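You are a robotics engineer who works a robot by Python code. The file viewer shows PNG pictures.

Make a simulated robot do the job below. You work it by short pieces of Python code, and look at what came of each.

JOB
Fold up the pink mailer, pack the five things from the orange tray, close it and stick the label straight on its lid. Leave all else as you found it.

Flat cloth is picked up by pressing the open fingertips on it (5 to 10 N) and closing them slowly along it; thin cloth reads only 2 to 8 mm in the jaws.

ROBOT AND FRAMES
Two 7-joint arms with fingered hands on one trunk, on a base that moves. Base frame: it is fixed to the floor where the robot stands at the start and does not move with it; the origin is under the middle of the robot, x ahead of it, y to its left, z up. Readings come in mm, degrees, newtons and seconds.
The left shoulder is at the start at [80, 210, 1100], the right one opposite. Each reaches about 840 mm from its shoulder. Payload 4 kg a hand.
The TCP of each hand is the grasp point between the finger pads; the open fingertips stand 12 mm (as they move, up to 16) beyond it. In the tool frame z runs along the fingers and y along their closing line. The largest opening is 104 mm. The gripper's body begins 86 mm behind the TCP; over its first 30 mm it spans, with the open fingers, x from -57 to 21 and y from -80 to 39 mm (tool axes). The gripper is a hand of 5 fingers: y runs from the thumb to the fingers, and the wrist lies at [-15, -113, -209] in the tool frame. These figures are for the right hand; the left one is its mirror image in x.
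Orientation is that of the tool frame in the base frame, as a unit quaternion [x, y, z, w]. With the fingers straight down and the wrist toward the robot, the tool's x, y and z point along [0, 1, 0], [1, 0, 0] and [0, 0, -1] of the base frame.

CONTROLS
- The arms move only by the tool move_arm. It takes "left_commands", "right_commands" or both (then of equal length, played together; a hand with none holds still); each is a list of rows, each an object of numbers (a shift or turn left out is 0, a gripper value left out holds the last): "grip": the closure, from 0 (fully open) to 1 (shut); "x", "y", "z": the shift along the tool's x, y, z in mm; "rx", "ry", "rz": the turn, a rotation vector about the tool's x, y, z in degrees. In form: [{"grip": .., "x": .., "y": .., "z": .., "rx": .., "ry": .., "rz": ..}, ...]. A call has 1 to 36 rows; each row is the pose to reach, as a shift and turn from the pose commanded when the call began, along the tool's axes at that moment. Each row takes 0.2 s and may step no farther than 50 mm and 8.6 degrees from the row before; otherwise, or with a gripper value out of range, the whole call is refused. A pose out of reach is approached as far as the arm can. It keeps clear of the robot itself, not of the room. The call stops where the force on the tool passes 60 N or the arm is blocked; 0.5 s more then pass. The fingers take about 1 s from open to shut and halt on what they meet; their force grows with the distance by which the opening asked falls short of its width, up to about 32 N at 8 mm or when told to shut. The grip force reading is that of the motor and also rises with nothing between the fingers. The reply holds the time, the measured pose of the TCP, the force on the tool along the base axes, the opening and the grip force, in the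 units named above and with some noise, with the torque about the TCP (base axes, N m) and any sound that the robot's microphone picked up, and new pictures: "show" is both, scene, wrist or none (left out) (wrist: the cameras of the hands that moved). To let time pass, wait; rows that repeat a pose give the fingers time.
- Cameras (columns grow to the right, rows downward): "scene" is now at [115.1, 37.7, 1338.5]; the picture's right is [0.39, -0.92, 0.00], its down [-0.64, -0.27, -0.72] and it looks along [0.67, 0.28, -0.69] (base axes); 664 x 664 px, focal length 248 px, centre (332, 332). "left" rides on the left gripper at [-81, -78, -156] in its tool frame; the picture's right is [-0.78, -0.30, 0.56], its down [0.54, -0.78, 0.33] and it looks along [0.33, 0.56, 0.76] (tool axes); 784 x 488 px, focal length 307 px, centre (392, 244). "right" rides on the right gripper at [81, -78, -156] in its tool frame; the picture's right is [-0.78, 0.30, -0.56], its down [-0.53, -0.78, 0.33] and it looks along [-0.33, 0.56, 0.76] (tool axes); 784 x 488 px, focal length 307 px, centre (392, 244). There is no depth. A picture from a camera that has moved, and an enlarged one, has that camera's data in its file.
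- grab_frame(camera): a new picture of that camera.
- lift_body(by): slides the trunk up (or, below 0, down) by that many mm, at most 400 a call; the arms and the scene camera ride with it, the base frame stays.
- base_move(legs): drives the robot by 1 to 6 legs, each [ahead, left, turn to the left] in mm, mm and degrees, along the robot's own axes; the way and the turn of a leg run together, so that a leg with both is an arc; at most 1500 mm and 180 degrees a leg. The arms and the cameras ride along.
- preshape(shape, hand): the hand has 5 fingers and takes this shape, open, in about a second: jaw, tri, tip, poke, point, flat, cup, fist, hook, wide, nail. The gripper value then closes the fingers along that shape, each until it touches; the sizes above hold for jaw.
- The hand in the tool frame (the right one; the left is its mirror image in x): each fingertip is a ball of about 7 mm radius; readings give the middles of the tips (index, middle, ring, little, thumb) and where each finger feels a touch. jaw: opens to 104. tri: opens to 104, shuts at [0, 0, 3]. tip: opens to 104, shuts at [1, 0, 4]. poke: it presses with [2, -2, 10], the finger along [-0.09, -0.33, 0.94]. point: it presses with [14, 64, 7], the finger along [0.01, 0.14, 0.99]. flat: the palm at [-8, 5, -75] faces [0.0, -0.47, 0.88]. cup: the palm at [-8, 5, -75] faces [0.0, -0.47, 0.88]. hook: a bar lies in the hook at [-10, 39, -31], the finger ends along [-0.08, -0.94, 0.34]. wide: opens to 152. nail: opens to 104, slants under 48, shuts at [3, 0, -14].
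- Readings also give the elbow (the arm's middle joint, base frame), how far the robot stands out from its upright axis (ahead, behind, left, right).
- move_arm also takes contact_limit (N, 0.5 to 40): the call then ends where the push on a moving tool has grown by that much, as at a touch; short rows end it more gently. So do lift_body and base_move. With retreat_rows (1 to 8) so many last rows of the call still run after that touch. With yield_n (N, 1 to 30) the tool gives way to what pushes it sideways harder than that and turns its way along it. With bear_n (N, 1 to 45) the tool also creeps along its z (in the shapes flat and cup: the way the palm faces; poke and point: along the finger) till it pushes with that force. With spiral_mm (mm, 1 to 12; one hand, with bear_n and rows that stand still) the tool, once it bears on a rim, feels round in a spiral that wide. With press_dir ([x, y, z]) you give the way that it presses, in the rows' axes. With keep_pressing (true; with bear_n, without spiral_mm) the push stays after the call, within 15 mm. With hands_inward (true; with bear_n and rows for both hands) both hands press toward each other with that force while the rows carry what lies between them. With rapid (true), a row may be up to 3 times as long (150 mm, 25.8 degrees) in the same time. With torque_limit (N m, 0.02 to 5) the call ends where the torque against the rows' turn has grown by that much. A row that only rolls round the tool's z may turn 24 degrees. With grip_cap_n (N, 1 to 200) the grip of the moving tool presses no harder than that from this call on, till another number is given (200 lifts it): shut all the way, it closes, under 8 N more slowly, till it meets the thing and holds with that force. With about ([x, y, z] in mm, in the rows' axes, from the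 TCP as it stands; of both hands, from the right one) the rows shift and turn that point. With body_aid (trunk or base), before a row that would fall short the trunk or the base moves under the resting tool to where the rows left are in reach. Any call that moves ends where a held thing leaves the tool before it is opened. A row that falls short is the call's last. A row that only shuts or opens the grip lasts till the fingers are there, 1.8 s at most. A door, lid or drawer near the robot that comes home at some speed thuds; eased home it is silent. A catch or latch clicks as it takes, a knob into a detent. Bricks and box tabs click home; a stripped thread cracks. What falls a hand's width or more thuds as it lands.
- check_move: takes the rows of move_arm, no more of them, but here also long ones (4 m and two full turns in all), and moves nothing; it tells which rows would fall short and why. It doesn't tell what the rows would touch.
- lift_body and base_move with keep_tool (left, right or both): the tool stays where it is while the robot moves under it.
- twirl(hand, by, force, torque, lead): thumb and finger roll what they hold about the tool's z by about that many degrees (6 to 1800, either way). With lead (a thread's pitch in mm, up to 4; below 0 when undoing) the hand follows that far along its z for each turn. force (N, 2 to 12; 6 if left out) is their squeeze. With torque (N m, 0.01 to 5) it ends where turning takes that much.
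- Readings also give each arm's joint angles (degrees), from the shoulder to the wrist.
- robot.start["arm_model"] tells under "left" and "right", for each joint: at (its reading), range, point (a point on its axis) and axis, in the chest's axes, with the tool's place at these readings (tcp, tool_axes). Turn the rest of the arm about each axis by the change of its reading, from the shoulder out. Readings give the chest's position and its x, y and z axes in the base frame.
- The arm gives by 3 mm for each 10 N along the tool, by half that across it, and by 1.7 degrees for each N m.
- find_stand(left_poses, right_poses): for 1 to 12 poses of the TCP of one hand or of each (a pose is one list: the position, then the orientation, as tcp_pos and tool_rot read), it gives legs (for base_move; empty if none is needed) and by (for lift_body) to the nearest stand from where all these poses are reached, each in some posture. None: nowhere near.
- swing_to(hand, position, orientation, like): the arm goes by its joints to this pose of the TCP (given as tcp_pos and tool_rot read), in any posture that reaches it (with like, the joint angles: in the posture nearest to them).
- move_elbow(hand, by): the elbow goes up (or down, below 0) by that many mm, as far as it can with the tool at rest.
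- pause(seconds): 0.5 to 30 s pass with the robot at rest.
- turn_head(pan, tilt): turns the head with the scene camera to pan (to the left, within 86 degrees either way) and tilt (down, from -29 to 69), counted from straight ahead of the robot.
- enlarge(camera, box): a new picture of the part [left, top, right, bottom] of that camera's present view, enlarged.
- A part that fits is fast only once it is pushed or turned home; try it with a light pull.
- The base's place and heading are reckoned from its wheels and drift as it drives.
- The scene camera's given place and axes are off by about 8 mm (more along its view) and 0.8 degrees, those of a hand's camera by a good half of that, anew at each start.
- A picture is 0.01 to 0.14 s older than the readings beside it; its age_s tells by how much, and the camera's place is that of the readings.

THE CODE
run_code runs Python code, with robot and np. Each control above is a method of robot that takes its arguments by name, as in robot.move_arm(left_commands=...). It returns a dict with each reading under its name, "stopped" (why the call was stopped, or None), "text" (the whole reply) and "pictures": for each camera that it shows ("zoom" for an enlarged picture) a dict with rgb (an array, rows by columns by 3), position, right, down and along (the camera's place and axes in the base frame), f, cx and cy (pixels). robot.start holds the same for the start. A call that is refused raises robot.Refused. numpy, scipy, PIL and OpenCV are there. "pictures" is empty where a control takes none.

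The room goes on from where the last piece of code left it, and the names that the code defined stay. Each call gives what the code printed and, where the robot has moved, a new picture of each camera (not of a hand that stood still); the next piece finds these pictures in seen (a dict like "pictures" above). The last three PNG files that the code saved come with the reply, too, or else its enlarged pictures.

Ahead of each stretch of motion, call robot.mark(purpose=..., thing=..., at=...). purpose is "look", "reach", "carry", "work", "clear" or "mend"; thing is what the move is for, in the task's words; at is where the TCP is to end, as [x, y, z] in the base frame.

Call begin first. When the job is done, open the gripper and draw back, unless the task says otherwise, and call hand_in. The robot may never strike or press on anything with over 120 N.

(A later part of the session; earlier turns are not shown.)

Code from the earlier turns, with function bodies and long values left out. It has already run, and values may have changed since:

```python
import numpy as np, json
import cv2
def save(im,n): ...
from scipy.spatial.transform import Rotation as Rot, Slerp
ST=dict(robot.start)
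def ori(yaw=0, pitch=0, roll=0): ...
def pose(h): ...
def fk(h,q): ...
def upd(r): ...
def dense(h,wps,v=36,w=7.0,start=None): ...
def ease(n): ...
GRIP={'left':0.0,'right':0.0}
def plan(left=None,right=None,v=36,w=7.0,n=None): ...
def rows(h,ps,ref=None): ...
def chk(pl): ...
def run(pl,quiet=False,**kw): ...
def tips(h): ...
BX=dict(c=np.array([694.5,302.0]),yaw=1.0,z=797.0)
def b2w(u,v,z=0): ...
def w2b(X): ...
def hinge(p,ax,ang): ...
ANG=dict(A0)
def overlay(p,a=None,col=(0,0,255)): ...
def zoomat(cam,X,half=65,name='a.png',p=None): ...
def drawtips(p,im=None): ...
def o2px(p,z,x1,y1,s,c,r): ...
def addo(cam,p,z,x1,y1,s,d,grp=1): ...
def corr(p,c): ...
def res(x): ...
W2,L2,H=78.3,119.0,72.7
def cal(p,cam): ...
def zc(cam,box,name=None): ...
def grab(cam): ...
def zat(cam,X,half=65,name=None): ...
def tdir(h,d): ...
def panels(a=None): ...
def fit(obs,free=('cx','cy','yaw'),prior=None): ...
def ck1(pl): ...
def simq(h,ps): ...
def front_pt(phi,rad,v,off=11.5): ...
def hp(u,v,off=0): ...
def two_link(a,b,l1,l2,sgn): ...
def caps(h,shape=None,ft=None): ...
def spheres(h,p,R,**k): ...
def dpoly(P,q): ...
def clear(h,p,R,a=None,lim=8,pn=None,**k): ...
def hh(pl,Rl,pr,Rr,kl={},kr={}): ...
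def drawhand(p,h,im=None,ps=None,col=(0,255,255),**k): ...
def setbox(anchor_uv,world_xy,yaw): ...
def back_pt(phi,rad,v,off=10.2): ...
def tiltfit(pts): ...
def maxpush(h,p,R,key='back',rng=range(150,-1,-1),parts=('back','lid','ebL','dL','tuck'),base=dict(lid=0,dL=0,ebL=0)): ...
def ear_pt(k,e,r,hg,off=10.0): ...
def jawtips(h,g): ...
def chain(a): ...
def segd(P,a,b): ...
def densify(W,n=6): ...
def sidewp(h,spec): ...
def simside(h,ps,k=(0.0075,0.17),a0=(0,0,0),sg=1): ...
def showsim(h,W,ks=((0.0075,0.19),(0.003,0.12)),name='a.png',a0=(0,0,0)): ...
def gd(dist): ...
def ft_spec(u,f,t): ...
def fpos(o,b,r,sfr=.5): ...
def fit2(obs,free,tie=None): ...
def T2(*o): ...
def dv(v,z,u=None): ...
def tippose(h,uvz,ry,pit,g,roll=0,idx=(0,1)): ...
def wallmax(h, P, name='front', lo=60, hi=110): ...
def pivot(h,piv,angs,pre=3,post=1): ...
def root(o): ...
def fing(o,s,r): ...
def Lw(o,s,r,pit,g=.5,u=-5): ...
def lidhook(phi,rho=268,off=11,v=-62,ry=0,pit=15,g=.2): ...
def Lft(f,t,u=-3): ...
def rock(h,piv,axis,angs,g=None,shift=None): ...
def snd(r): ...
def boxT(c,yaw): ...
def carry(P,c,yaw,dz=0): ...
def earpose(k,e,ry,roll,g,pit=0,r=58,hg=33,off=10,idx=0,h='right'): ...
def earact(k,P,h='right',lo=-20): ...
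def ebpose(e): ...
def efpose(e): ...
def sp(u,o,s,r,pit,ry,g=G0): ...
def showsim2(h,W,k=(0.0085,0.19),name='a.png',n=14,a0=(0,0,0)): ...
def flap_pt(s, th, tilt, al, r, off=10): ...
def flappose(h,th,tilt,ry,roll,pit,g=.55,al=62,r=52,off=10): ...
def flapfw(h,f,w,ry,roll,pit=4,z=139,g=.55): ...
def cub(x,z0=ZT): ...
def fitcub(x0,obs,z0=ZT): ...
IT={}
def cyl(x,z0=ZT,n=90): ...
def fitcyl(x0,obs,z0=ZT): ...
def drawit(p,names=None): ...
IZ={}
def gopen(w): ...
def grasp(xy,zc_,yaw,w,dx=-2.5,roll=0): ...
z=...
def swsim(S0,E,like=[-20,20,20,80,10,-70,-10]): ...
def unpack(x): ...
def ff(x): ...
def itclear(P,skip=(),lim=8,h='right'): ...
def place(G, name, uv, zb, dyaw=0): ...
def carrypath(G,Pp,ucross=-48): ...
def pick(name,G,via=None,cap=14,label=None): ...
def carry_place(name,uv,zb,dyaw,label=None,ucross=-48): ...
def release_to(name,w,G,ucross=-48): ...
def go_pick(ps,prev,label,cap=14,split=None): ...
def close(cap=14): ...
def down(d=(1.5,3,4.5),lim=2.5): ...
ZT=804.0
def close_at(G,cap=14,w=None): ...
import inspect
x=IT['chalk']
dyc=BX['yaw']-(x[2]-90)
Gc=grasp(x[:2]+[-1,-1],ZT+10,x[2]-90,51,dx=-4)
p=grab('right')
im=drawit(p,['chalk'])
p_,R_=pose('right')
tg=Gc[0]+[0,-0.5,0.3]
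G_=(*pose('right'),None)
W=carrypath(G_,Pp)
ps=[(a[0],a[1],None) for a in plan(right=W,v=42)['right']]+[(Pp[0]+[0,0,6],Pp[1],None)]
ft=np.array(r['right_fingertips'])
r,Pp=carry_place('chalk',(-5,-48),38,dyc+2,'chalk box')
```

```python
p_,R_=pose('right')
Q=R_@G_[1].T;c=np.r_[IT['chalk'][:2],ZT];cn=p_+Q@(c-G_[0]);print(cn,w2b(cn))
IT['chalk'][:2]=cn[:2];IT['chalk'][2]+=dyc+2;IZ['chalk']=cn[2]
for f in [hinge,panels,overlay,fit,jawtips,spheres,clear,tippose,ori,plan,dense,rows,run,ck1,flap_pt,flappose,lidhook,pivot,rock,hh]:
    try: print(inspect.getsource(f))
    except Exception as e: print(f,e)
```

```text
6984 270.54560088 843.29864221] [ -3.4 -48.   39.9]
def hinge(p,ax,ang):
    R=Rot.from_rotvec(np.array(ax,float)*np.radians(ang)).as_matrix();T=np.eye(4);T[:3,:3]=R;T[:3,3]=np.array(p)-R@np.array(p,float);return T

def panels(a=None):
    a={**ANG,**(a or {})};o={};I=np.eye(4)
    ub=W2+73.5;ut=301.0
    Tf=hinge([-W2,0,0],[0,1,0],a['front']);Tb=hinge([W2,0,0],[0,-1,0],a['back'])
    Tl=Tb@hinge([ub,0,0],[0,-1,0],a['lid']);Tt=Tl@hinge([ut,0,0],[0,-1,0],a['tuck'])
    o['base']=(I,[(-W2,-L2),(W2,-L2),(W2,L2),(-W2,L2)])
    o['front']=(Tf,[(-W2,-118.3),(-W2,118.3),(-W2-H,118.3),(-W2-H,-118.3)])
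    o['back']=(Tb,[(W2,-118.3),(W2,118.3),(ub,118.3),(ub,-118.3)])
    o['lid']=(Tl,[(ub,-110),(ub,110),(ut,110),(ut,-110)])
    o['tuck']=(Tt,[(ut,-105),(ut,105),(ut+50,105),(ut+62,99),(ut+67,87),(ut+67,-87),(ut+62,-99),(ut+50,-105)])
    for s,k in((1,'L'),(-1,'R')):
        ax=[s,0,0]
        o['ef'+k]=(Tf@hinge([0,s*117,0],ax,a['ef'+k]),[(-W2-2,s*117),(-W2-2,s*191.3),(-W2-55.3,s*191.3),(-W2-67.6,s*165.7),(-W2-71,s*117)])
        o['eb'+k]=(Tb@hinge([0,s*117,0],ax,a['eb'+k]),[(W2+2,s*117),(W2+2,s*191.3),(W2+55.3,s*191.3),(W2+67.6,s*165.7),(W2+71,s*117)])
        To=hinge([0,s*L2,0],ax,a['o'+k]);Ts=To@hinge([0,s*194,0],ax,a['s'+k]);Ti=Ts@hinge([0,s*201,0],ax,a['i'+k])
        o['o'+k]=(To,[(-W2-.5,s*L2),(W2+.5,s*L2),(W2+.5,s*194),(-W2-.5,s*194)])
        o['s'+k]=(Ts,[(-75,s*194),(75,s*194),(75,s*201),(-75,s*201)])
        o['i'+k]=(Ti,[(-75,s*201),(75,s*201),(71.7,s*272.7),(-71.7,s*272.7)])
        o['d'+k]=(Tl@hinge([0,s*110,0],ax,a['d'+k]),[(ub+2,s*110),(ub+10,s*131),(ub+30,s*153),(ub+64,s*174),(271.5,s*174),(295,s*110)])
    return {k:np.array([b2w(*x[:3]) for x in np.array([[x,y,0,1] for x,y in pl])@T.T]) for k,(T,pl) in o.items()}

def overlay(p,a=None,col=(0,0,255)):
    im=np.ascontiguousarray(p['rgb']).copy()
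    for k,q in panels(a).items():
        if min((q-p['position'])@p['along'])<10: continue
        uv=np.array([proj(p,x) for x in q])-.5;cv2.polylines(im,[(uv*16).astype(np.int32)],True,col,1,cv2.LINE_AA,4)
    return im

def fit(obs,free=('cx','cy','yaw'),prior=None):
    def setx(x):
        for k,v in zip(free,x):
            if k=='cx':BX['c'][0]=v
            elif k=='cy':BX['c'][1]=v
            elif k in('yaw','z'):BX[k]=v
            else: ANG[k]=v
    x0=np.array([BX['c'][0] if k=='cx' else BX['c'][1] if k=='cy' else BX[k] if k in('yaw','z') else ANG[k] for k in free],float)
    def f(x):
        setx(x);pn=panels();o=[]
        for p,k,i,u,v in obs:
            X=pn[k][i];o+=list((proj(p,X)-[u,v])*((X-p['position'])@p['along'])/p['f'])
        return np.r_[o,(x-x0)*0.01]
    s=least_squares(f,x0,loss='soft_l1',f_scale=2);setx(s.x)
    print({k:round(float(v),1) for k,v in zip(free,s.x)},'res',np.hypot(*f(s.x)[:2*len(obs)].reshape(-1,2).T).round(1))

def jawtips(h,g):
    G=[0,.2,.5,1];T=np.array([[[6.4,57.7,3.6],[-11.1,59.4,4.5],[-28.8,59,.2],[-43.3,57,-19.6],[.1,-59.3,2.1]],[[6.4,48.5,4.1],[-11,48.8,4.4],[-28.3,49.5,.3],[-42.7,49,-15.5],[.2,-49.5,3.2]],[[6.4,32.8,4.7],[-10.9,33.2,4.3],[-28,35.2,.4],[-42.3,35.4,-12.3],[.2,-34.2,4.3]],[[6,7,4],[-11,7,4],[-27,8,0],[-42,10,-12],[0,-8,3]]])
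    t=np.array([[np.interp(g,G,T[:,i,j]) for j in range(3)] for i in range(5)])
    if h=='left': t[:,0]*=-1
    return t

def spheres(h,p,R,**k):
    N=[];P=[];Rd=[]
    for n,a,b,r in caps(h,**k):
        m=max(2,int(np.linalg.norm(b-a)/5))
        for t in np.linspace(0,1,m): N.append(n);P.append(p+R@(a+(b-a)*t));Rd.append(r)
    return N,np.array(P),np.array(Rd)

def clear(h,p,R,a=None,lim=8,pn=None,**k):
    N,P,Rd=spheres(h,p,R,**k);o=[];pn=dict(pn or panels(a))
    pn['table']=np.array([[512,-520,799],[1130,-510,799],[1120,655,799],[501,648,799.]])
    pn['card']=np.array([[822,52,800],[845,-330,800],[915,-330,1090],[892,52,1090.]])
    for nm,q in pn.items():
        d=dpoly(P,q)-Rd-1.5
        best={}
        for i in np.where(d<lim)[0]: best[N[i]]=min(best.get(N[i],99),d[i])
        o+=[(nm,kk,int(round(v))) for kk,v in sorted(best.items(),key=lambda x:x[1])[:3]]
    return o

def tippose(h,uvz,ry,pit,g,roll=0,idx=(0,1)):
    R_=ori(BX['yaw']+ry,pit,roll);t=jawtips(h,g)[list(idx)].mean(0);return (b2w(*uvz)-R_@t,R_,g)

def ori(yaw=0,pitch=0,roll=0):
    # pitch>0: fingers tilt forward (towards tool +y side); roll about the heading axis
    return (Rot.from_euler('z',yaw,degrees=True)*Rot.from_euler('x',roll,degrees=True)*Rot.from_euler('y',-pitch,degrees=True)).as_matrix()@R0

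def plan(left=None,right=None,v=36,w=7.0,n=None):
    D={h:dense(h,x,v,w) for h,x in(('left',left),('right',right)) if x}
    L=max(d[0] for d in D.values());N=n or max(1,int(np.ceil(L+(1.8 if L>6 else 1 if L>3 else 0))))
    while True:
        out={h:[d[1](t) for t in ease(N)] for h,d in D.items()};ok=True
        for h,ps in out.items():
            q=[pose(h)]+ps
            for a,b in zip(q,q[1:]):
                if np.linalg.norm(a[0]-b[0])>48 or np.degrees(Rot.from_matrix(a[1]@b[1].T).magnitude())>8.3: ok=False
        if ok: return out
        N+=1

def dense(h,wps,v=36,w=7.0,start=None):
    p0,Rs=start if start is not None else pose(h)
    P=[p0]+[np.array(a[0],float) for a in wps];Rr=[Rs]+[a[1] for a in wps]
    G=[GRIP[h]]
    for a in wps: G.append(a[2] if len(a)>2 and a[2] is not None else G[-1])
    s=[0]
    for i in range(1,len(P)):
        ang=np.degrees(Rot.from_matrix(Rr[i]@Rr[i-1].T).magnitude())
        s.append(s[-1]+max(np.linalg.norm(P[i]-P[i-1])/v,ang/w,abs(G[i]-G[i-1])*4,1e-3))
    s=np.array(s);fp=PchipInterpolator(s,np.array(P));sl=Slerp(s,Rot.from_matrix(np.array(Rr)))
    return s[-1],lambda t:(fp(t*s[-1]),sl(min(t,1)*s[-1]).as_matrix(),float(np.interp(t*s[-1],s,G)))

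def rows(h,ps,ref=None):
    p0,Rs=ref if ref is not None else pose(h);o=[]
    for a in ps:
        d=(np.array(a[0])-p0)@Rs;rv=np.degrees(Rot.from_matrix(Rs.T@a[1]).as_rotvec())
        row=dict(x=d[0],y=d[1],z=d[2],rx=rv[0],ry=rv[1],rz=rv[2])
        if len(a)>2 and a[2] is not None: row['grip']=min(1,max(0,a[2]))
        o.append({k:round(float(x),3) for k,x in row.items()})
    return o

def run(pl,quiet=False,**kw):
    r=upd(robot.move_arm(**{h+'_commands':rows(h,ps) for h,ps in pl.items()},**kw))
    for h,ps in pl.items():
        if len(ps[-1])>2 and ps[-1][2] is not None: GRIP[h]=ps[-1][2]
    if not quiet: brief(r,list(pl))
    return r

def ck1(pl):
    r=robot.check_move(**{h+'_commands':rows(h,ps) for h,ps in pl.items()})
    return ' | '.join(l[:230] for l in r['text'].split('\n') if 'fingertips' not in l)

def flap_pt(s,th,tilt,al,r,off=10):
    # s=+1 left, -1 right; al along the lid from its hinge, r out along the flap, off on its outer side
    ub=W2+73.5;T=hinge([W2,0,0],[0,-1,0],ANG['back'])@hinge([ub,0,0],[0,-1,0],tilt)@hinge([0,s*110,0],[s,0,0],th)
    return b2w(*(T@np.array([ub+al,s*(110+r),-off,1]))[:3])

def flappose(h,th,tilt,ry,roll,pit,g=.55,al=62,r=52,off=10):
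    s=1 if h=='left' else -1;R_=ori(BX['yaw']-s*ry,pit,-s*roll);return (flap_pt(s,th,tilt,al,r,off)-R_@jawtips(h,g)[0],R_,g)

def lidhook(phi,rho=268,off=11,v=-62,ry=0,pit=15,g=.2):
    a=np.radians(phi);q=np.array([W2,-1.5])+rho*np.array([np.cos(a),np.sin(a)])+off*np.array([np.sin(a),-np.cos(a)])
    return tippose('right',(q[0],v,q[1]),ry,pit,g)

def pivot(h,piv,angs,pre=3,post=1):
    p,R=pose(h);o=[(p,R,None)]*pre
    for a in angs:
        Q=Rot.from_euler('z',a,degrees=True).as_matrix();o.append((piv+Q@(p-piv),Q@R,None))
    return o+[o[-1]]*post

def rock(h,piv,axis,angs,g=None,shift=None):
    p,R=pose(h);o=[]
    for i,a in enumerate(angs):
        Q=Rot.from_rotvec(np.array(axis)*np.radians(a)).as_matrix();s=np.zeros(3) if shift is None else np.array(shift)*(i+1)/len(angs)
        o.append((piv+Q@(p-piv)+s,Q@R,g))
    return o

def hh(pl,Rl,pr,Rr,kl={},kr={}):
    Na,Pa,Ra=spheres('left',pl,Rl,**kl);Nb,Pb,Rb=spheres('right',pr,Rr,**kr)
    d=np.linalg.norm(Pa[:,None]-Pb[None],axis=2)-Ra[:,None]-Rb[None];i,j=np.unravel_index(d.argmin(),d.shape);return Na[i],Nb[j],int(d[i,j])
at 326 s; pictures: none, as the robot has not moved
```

```python
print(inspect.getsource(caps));print(W2,L2,H)
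for k in ('lid','tuck','dL','dR','front','back','sL','iL'): print(k,[tuple(w2b(x).round(1)) for x in panels()[k]])
z=zc('scene',[270,250,410,390],'z1')
cv2.imwrite('/tmp/x.png',overlay(z)[:,:,::-1])
```

```text
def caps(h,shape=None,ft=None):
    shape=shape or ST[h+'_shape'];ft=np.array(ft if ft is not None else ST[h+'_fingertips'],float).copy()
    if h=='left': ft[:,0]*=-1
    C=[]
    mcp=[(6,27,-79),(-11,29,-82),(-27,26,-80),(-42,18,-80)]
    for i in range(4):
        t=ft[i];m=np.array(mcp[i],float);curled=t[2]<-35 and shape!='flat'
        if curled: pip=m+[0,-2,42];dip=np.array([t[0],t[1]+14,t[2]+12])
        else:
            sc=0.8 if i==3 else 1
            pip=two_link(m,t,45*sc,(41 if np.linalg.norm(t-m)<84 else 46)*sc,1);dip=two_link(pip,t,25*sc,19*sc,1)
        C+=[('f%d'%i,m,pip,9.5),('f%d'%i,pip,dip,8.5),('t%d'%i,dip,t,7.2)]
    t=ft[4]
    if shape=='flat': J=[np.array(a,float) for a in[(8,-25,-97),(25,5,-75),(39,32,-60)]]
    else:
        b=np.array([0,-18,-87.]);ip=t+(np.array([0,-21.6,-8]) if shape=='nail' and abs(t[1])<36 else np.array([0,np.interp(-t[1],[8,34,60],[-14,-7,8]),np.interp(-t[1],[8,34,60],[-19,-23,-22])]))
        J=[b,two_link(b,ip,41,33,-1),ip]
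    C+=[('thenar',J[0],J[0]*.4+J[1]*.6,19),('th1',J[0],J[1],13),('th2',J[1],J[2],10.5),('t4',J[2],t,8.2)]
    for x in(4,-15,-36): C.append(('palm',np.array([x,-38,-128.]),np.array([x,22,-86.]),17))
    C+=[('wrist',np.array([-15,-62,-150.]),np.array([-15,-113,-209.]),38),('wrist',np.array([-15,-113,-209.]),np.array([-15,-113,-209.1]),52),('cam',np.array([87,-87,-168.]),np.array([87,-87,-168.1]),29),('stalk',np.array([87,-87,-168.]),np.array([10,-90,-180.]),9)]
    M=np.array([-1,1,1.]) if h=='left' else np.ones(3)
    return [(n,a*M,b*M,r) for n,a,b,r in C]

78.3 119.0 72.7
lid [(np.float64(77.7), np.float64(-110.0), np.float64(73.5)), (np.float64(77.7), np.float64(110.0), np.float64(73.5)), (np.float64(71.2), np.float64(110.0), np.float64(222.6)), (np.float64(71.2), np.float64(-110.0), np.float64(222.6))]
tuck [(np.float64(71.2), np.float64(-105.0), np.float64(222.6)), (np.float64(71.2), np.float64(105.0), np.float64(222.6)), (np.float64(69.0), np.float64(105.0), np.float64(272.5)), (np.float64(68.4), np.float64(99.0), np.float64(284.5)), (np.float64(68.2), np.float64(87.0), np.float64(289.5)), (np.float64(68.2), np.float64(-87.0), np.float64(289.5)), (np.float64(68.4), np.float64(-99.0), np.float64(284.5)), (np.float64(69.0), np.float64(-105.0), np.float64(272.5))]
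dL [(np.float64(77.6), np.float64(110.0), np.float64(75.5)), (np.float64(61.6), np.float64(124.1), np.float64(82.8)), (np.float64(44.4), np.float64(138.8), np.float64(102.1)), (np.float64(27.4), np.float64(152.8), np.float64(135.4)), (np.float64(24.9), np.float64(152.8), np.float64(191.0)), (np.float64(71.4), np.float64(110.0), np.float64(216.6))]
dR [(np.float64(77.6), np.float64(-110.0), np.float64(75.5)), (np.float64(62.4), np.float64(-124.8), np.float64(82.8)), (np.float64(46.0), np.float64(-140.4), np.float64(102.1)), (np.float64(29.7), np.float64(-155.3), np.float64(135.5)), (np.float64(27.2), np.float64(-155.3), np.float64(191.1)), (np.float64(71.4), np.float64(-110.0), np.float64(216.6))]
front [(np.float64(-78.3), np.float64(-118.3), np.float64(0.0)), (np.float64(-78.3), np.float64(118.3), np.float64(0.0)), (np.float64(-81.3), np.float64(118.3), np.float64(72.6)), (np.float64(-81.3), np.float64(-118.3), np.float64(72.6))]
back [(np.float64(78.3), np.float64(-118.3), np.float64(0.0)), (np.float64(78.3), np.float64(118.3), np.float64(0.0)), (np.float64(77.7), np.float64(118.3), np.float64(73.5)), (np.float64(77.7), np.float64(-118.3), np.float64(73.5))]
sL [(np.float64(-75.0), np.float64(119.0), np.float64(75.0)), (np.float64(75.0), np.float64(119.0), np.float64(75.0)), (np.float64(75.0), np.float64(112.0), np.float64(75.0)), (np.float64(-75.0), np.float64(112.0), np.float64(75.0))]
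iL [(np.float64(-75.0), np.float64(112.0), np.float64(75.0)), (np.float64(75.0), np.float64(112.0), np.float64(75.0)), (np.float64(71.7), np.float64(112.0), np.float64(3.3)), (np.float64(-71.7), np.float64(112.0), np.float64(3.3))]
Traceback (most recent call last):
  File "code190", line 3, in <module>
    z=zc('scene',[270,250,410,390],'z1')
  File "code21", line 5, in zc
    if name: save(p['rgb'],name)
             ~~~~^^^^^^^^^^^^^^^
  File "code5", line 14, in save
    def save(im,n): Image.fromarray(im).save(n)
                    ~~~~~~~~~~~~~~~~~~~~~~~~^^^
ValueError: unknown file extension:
at 326 s; pictures: 606_zoom.png
```

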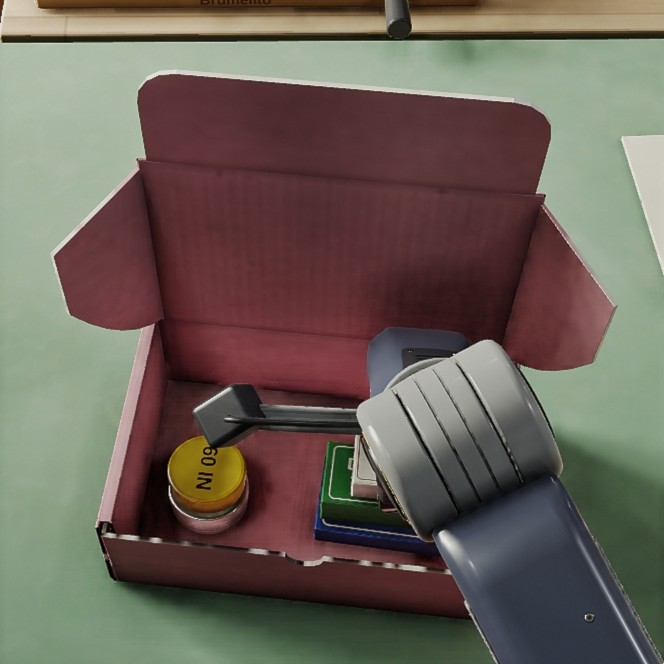

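```python
z=zc('scene',[270,250,410,390],None)
cv2.imwrite('/tmp/x.png',cv2.resize(overlay(z,col=(0,255,255))[:,:,::-1],None,fx=1.5,fy=1.5))
```

```text
at 326 s; pictures: x.png
```

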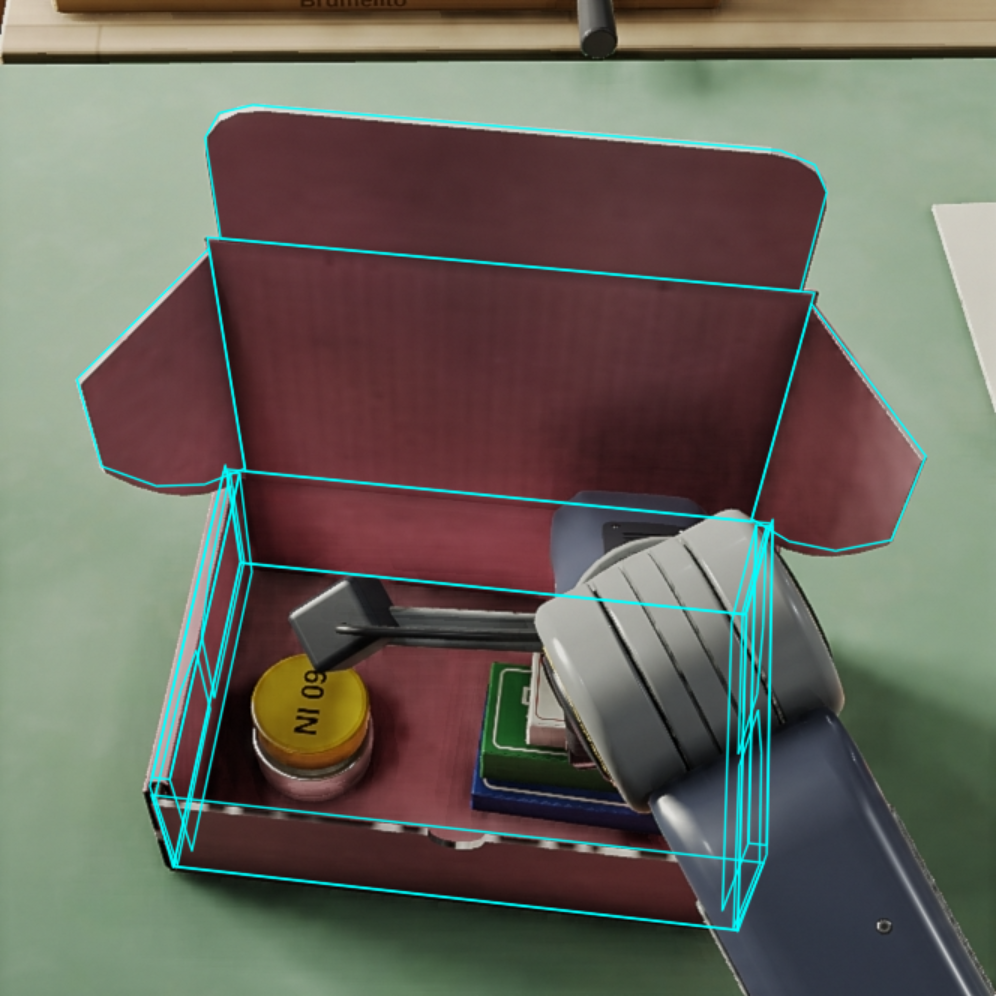

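```python
def tuck_pt(phi,r,tilt=None,off=1.5,v=0):
    tilt=ANG['lid'] if tilt is None else tilt
    T=hinge([W2,0,0],[0,-1,0],ANG['back'])@hinge([W2+73.5,0,0],[0,-1,0],tilt)@hinge([301.,0,0],[0,-1,0],phi)
    return b2w(*(T@np.array([301+r,v,-off,1]))[:3])
def tuckpinch(phi,pit,r=50,v=-5,g=1.0,tilt=None,ry=0,roll=0):
    R_=ori(BX['yaw']+ry,pit,roll);return (tuck_pt(phi,r,tilt,v=v)-R_@np.array([0,0,3.6]),R_,g)
p_,R_=pose('right');g0=gopen(52);GRIP['right']=g0
P0=tuckpinch(0,10,g=.6)
print(w2b(P0[0]))
W=[(p_+[0,0,45],R_,g0),(b2w(-8,-32,200),ori(BX['yaw'],4),.55),(b2w(14,-12,300),ori(BX['yaw'],9),.6),(P0[0]+[-8,0,36],P0[1],.6),P0]
ps=[(p_,R_,g0)]+plan(right=W,v=36)['right']
arc=[tuckpinch(f,min(f+14,10+f*1.3,95)) for f in np.arange(5,116,5)]
print(ck1({'right':ps+arc}) if len(ps+arc)<=36 else len(ps+arc))
q=simq('right',ps+arc)
for i,a in enumerate(ps): print(i,w2b(a[0]).round(),q[i],clear('right',a[0],a[1],lim=8,ft=jawtips('right',a[2])))
for i,(a,f) in enumerate(zip(arc,np.arange(5,116,5))): print(f,w2b(a[0]).round(),q[len(ps)+i],[c for c in clear('right',a[0],a[1],{'tuck':f},lim=8,ft=jawtips('right',.97)) if c[0]!='tuck'])
```

```text
[ 69.8  -5.  276.1]
every row is in reach
0 [ -2. -46.  55.] [-27.  10.  -0.  96. -19. -74.  32.] []
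1 [ -2. -46.  66.] [-27.  11.  -0.  98. -19. -76.  31.] []
2 [ -2. -46.  91.] [-27.  13.  -0. 100. -18. -81.  29.] []
3 [ -3. -45. 124.] [-28.  15.  -0. 104. -19. -87.  29.] []
4 [ -6. -40. 157.] [-29.  19.  -1. 107. -21. -92.  29.] []
5 [ -8. -34. 190.] [-30.  23.  -2. 109. -23. -97.  29.] []
6 [ -7. -28. 224.] [ -31.   28.   -3.  110.  -25. -102.   27.] []
7 [ -2. -20. 262.] [ -31.   34.   -4.  109.  -27. -107.   26.] []
8 [  8. -14. 292.] [ -31.   40.   -4.  107.  -27. -109.   24.] []
9 [ 29. -10. 306.] [ -30.   44.   -4.  104.  -27. -107.   23.] []
10 [ 62.  -6. 312.] [ -28.   47.   -3.   97.  -25. -103.   23.] []
11 [ 69.  -5. 293.] [ -28.   45.   -3.   96.  -25. -100.   24.] []
12 [ 70.  -5. 276.] [-28.  42.  -3.  96. -25. -97.  25.] []
5 [ 65.  -5. 276.] [-29.  37.  -5. 101. -29. -92.  27.] []
10 [ 60.  -5. 275.] [-29.  31.  -7. 104. -33. -86.  30.] []
15 [ 56.  -5. 274.] [-29.  26.  -9. 107. -38. -80.  34.] []
20 [ 51.  -5. 272.] [-30.  22. -11. 108. -43. -75.  38.] []
25 [ 47.  -5. 270.] [-30.  18. -13. 109. -49. -70.  43.] []
30 [ 43.  -5. 268.] [-30.  13. -14. 109. -56. -65.  48.] []
35 [ 39.  -5. 266.] [-30.  10. -15. 108. -64. -60.  55.] []
40 [ 36.  -5. 262.] [-30.   6. -16. 106. -73. -56.  63.] []
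45 [ 32.  -5. 259.] [-30.   4. -16. 104. -83. -54.  73.] []
50 [ 29.  -5. 256.] [-30.   2. -17. 101. -94. -52.  83.] []
55 [ 26.  -5. 252.] [ -30.    0.  -17.   97. -104.  -53.   92.] []
60 [ 24.  -5. 248.] [ -30.   -0.  -17.   93. -114.  -55.  102.] []
65 [ 22.  -5. 244.] [ -29.   -0.  -16.   88. -123.  -58.  110.] []
70 [ 20.  -5. 239.] [ -29.    0.  -16.   83. -130.  -62.  118.] []
75 [ 19.  -5. 235.] [ -29.    2.  -16.   78. -136.  -67.  124.] []
80 [ 18.  -5. 230.] [ -28.    4.  -15.   71. -142.  -73.  129.] []
85 [ 18.  -5. 226.] [ -28.    4.  -15.   69. -143.  -74.  130.] []
90 [ 18.  -5. 222.] [ -28.    4.  -15.   68. -143.  -75.  131.] []
95 [ 18.  -5. 217.] [ -28.    5.  -15.   67. -143.  -76.  131.] []
100 [ 18.  -5. 213.] [ -28.    5.  -15.   66. -143.  -76.  132.] []
105 [ 19.  -5. 209.] [ -28.    5.  -15.   65. -143.  -77.  133.] []
110 [ 21.  -5. 204.] [ -28.    6.  -15.   64. -143.  -78.  133.] []
115 [ 22.  -5. 200.] [ -28.    6.  -15.   62. -143.  -78.  134.] []
at 326 s; pictures: scene
```

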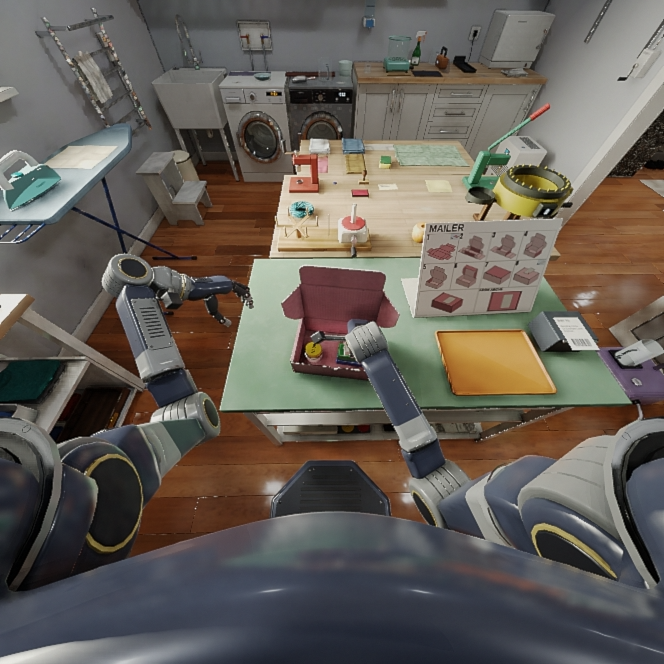

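```python
W=[(p_+[0,0,45],R_,g0),(b2w(-8,-32,200),ori(BX['yaw'],4),.55),(b2w(12,-12,305),ori(BX['yaw'],9),.6),(P0[0]+[-10,0,42],P0[1],.6),(P0[0]+[0,0,8],P0[1],.6),P0]
GRIP['right']=g0
ps=[(p_,R_,g0)]+plan(right=W,v=36)['right']
print(ck1({'right':ps}))
for a,b in zip(ps,ps[1:]):
    for t in (.5,1):
        c=clear('right',a[0]*(1-t)+b[0]*t,b[1],lim=10,ft=jawtips('right',b[2]))
        if c: print(w2b(b[0]).round(),c)
robot.mark(purpose='reach',thing='tuck flap of the mailer',at=P0[0].round().tolist())
r=run({'right':ps});snd(r);print(w2b(pose('right')[0]),w2b(P0[0]))
```

```text
every row is in reach
t 330.1 stopped: None
right [746.1, 304.7, 1077.8] [0.747, 0.66, 0.055, 0.065] F [-0.6, 0.0, -0.3] gap 42.0 gf 0.1 q [-27.8, 41.8, -2.9, 96.7, -25.1, -97.8, 25.1]
['time: 330.1']
[ 69.   -4.9 274.4] [ 69.8  -5.  276.1]
at 330 s; pictures: scene, right
```

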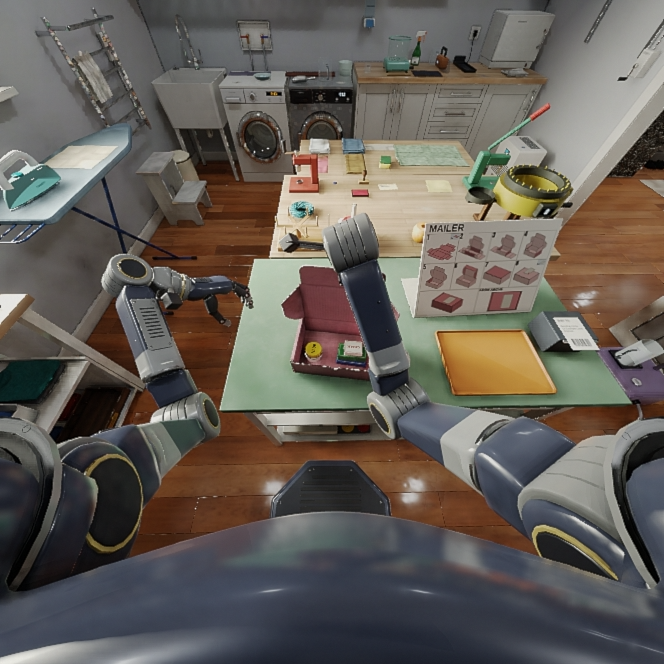

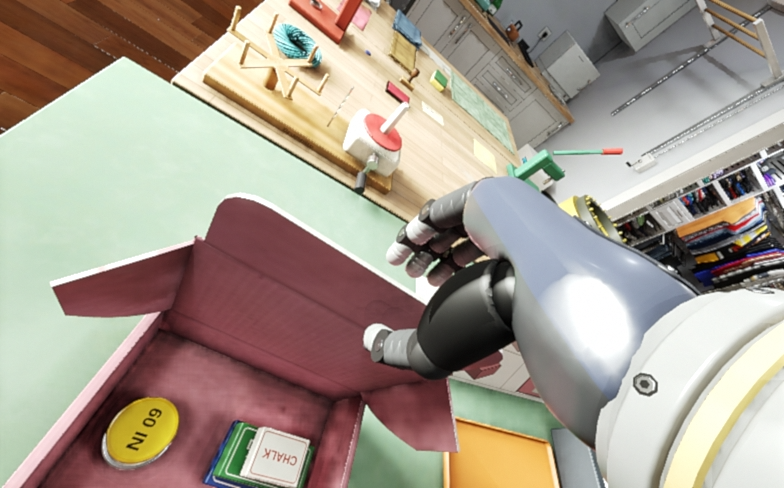

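```python
p=grab('right');im=overlay(p,col=(0,255,255))
cv2.imwrite('/tmp/x.png',cv2.resize(im[150:488,0:520,::-1],None,fx=2,fy=2,interpolation=cv2.INTER_CUBIC))
print([w2b(t).round(1) for t in tips('right')])
```

```text
[array([ 97.2,   0.4, 275.8]), array([ 97.8, -16.6, 275.6]), array([ 97.3, -33. , 279.4]), array([ 96.9, -47.2, 291. ]), array([ 40.9,  -5.8, 266.3])]
at 330 s; pictures: x.png
```

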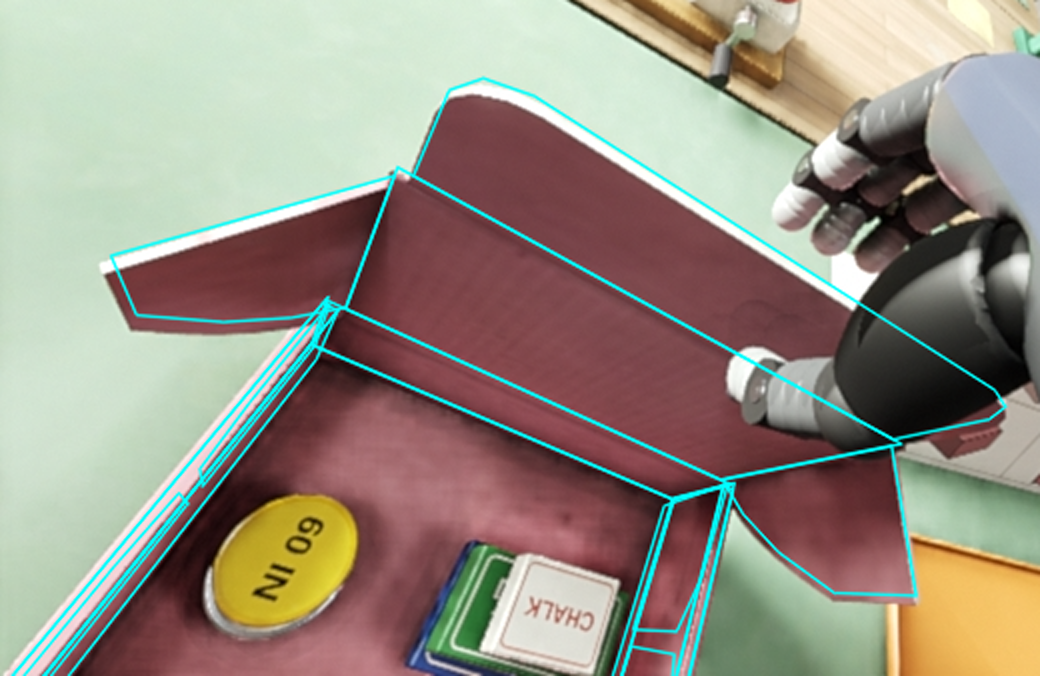

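```python
p_,R_=pose('right')
pitf=lambda f:float(min(f+17,10+f*1.45,92))
arc=[tuckpinch(f,pitf(f),r=48.3,tilt=2.2) for f in np.arange(5,51,5)]
robot.mark(purpose='work',thing='tuck flap of the mailer',at=arc[-1][0].round().tolist())
r=run({'right':[(p_,R_,1.0)]+arc},grip_cap_n=32,contact_limit=28);snd(r);print(r['right_fingertips'],r.get('right_torque'))
print(w2b(pose('right')[0]),w2b(arc[-1][0]))
p=grab('right');im=overlay(p,{'tuck':50},col=(0,255,255));cv2.imwrite('/tmp/x.png',im[:,:,::-1])
p=grab('left');im=overlay(p,{'tuck':50},col=(0,255,255));cv2.imwrite('/tmp/y.png',im[:,:,::-1])
```

```text
t 334.2 stopped: None
right [705.7, 310.4, 1059.2] [0.623, 0.555, 0.364, 0.414] F [-1.9, 0.2, 3.5] gap 0.0 gf 32.1 q [-29.4, 1.0, -17.0, 99.0, -99.7, -52.2, 87.9]
  >> right_touch: [[6.7, -0.4, 3.2], [-7.8, -1.7, 1.8], [-26.4, -3.8, -0.3], [-40.4, -1.1, -13.9], [-0.4, -4.9, 3.9]]
['time: 334.2']
[[6.3, 2.7, 4.2], [-8.1, 1.9, 2.9], [-26.6, 1.5, -0.3], [-41.3, 3.1, -13.2], [1.2, -8.2, 1.7]] None
[ 28.2  -4.1 255.8] [ 29.8  -5.  254.4]
at 334 s; pictures: scene, right, x.png, y.png
```

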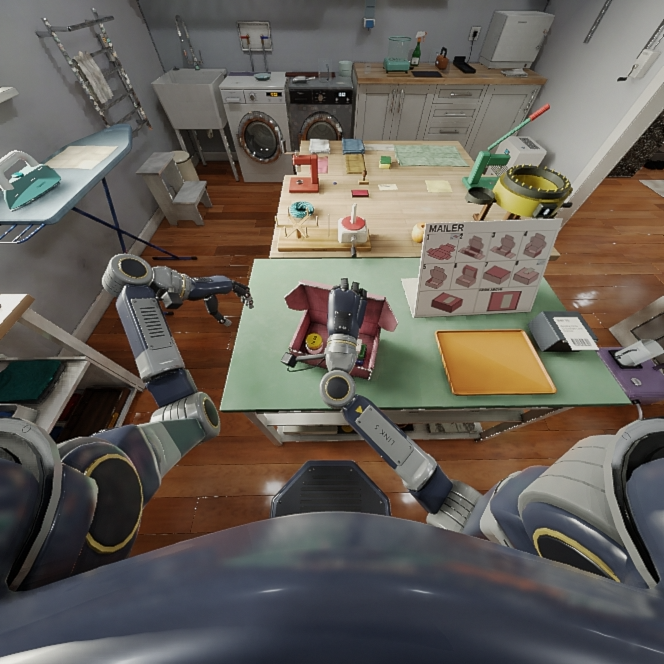

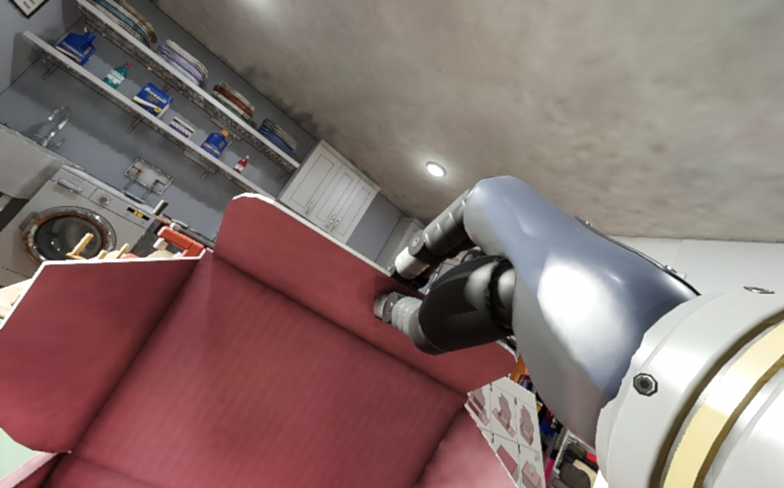

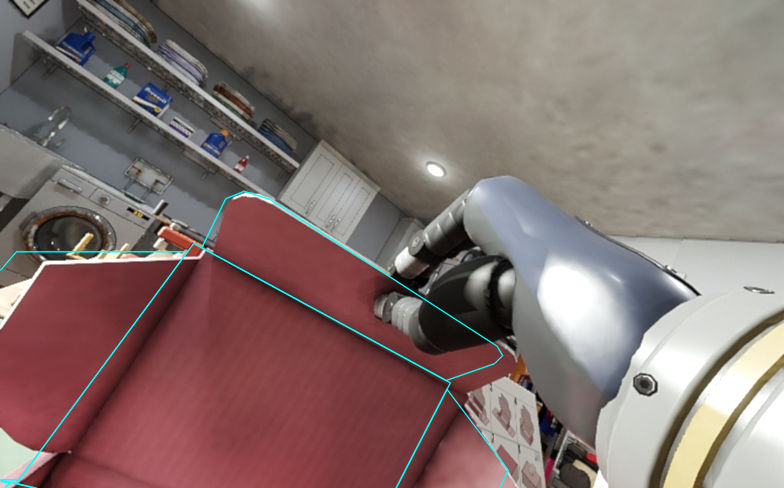

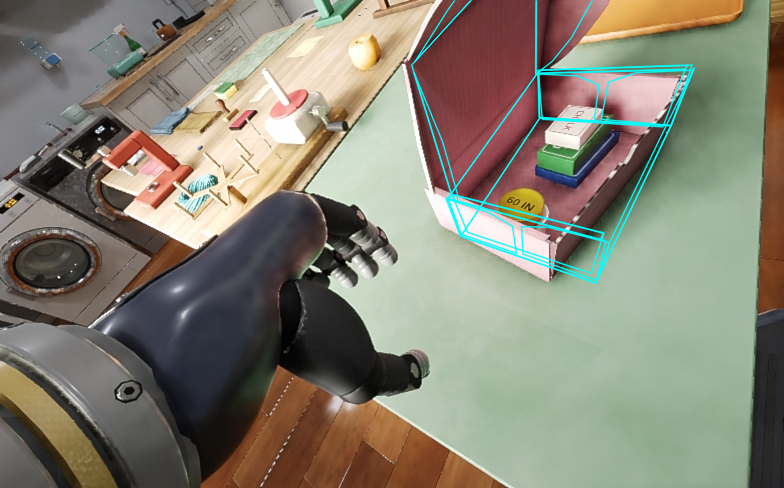

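```python
zs=zc('scene',[270,260,410,400],'a.png')
zl=zc('left',[380,0,720,300],'b.png')
pr=grab('right');save(pr['rgb'],'c.png')
print(zs['rgb'].shape,zl['rgb'].shape)
```

```text
(664, 664, 3) (488, 784, 3)
at 334 s; pictures: a.png, b.png, c.png
```

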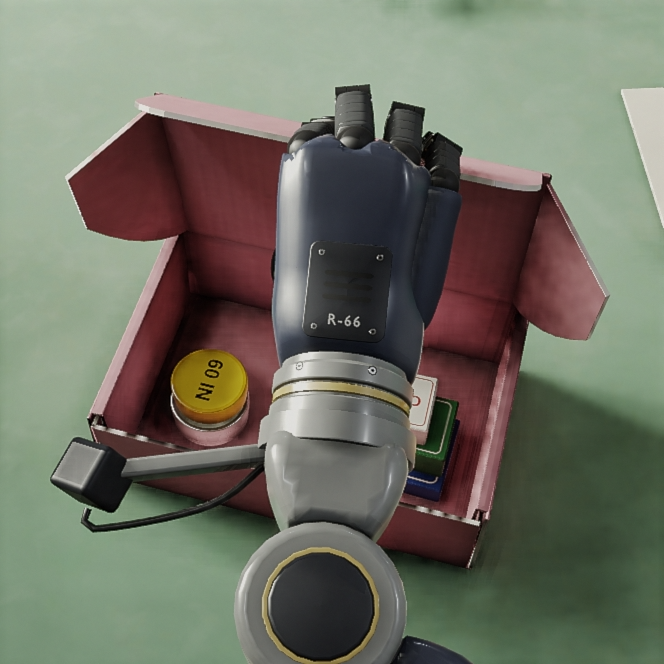

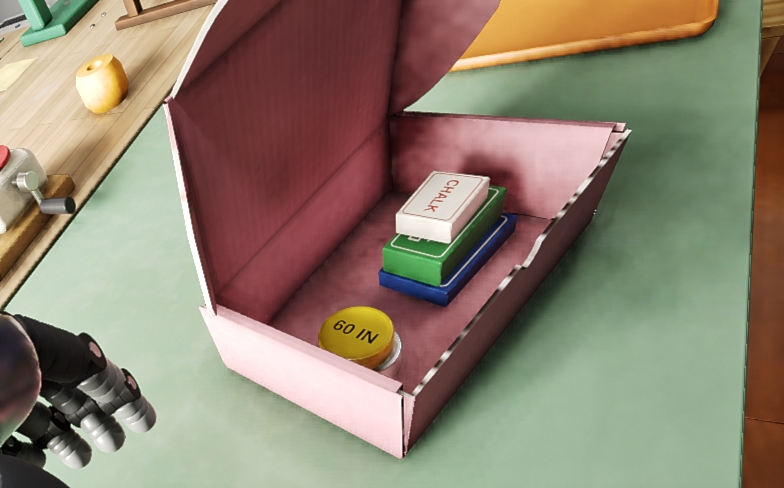

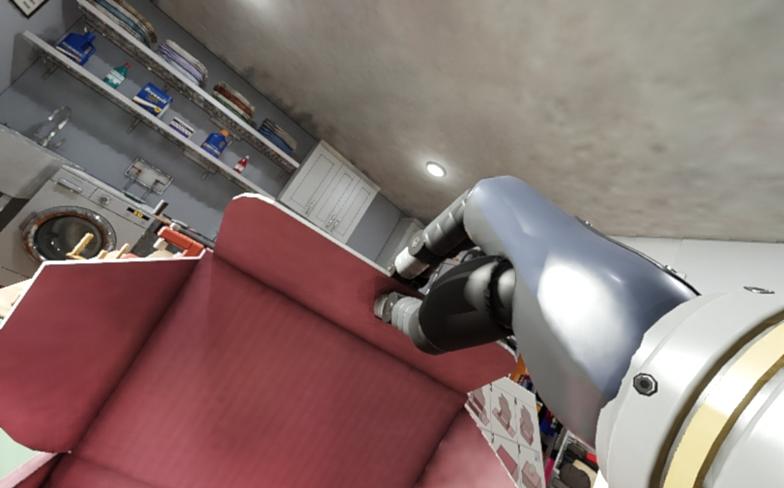

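```python
BXold={k:np.copy(v) for k,v in BX.items()}
ANG['tuck']=45
obs=[(zs,'front',2,90,419),(zs,'front',3,481,521),(zs,'front',0,470,567),(zs,'lid',3,548,178),(zs,'lid',2,157,97),(zs,'dL',4,68,178),(zs,'dR',4,607,296),
(zl,'front',1,404,455),(zl,'front',2,412,396),(zl,'front',3,629,131),(zl,'lid',0,393,115),(zl,'dL',4,167,101),
(pr,'lid',2,204,250),(pr,'lid',3,467,396),(pr,'dL',4,44,263),(pr,'tuck',4,252,196),(pr,'lid',1,68,453)]
fit(obs,free=('cx','cy','yaw','lid','tuck','dL','dR'))
a=np.vstack([overlay(zl,col=(0,255,255)),overlay(pr,col=(0,255,255))]);save(a,'a.png');save(overlay(zs,col=(0,255,255)),'b.png')
print([w2b(t).round(1) for t in tips('right')],w2b(tuck_pt(ANG['tuck'],48)))
```

```text
{'cx': 696.0, 'cy': 319.1, 'yaw': -15.8, 'lid': 9.3, 'tuck': 45.9, 'dL': 46.7, 'dR': 45.8} res [ 3.3  2.1  4.3  0.4  1.8  2.7  0.2  1.1  0.9  2.5  7.1 67.1  1.1  1.
  0.1  6.5  3.8]
[array([ 15.5,   1.2, 256.6]), array([ 16.3, -13.2, 256.5]), array([ 16.1, -32. , 257.5]), array([  7.3, -48.3, 264.1]), array([  9.9,  -4.9, 247.6])] [ 13.4   0.  248.8]
at 334 s; pictures: a.png, b.png
```

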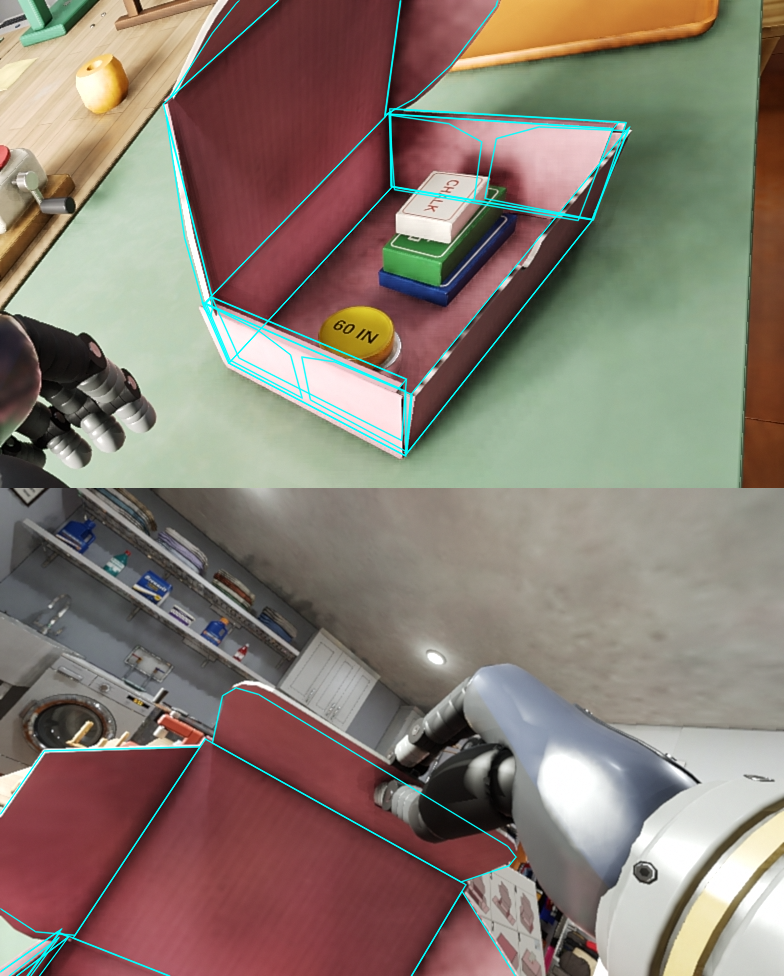

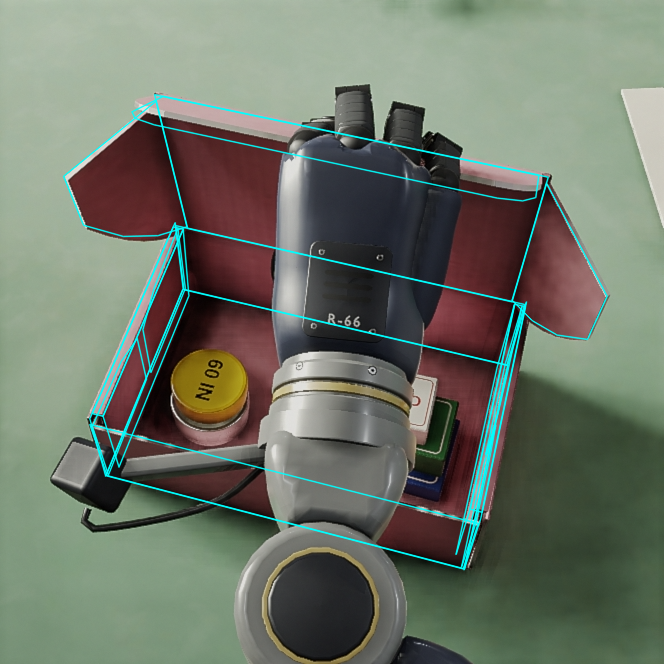

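```python
ANG['tuck']=42.5
p_,R_=pose('right');pin=p_+R_@np.array([0,-2.5,3.0]);Vv=b2w(0,1,0)-b2w(0,0,0);Uv=b2w(1,0,0)-b2w(0,0,0)
ub_,vb_,zb_=w2b(pin);cr=w2b(tuck_pt(0,0));print('pinch',ub_,vb_,zb_,'crease',cr,'r',np.hypot(ub_-cr[0],zb_-cr[2]),'abs',np.degrees(np.arctan2(cr[0]-ub_,zb_-cr[2])))
r_p=np.hypot(ub_-cr[0],zb_-cr[2]);t0=ANG['lid'];f0=np.degrees(np.arctan2(cr[0]-ub_,zb_-cr[2]))-t0-.5
def tk(phi,dp,tilt,g=None,dr=0):
    Q=Rot.from_rotvec(-Vv*np.radians(dp)).as_matrix();Rn=Q@R_
    return (tuck_pt(phi,r_p+dr,tilt,v=vb_)-Rn@np.array([0,-2.5,3.0]),Rn,g)
print(f0,tk(f0,0,t0)[0]-p_)
F=np.arange(f0+5,114,5.5)
arc=[tk(f,min((f-f0)*.7,23),min(t0+(f-f0)*.08,11)) for f in F]
print(ck1({'right':arc}));q=simq('right',arc)
for a,f,qq in zip(arc,F,q): print(round(f),w2b(a[0]).round(),qq,[c for c in clear('right',a[0],a[1],{'tuck':f,'lid':11},lim=25) if c[0] not in('tuck',)])
print(ST['right_elbow'] if 'right_elbow' in ST else [k for k in ST if 'elbow' in k])
```

```text
pinch 13.4 -5.5 252.3 crease [ 53.7   0.  220.8] r 51.150171065207594 abs 51.987475304256115
42.175760286383465 [-0.55972053  0.17255589  0.87301459]
every row is in reach
47 [  7.  -6. 252.] [ -30.    1.  -17.   96. -107.  -53.   94.] []
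53 [  3.  -6. 248.] [ -29.   -0.  -17.   93. -114.  -55.  101.] []
58 [ -1.  -6. 242.] [ -29.   -0.  -17.   89. -121.  -57.  107.] []
64 [ -4.  -6. 237.] [ -29.   -0.  -17.   85. -127.  -60.  112.] []
69 [ -5.  -6. 232.] [ -29.    0.  -17.   81. -133.  -64.  117.] []
75 [ -6.  -6. 227.] [ -29.    1.  -16.   76. -138.  -68.  122.] []
80 [ -6.  -6. 222.] [ -29.    2.  -16.   75. -138.  -69.  122.] []
86 [ -6.  -6. 217.] [ -29.    2.  -16.   74. -139.  -69.  123.] []
91 [ -5.  -6. 212.] [ -29.    2.  -16.   72. -139.  -70.  124.] []
97 [ -4.  -6. 208.] [ -29.    2.  -16.   71. -139.  -71.  124.] []
102 [ -2.  -6. 203.] [ -29.    3.  -16.   70. -139.  -71.  125.] []
108 [ -0.  -6. 199.] [ -28.    3.  -16.   69. -139.  -72.  126.] []
113 [  2.  -6. 194.] [ -28.    4.  -16.   67. -139.  -72.  127.] []
[265.1, 110.3, 967.0]
at 334 s; pictures: scene
```

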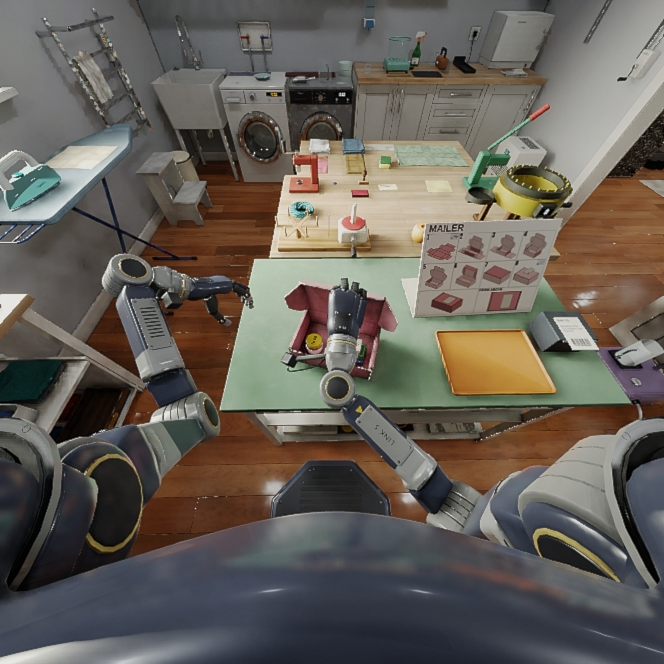

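```python
arc=[(a[0]-[0,0,.9]+Uv*.5,a[1],1.0) for a in arc]
robot.mark(purpose='work',thing='tuck flap of the mailer',at=arc[-1][0].round().tolist())
r=run({'right':arc},grip_cap_n=14,contact_limit=14);snd(r);print(r['right_fingertips'])
print(w2b(pose('right')[0]),w2b(arc[-1][0]))
zs=zc('scene',[270,260,410,400],None);pr=grab('right');pl_=grab('left')
a_={'tuck':112,'lid':11}
save(overlay(pr,a_,col=(0,255,255)),'a.png');save(overlay(zs,a_,col=(0,255,255)),'b.png');save(overlay(pl_,a_,col=(0,255,255)),'c.png')
```

```text
t 337.4 stopped: None
right [696.6, 313.2, 1002.9] [0.512, 0.476, 0.455, 0.552] F [-2.9, 1.0, 12.6] gap 0.0 gf 13.9 q [-27.9, 3.8, -16.0, 67.1, -140.9, -73.3, 128.0]
  >> right_touch: [[3.3, -0.3, 5.5], [-15.3, 3.6, 11.1], [-27.6, -1.9, 3.4], -, [-0.4, -10.8, -6.0]]
['time: 337.4']
[[3.8, 4.3, 4.3], [-11.2, 4.7, 5.3], [-28.1, 2.9, 1.8], [-41.8, 2.6, -11.1], [0.0, -10.4, 3.0]]
[  2.2  -5.5 199.5] [  2.5  -5.8 193.4]
at 337 s; pictures: scene, right, a.png, b.png, c.png
```

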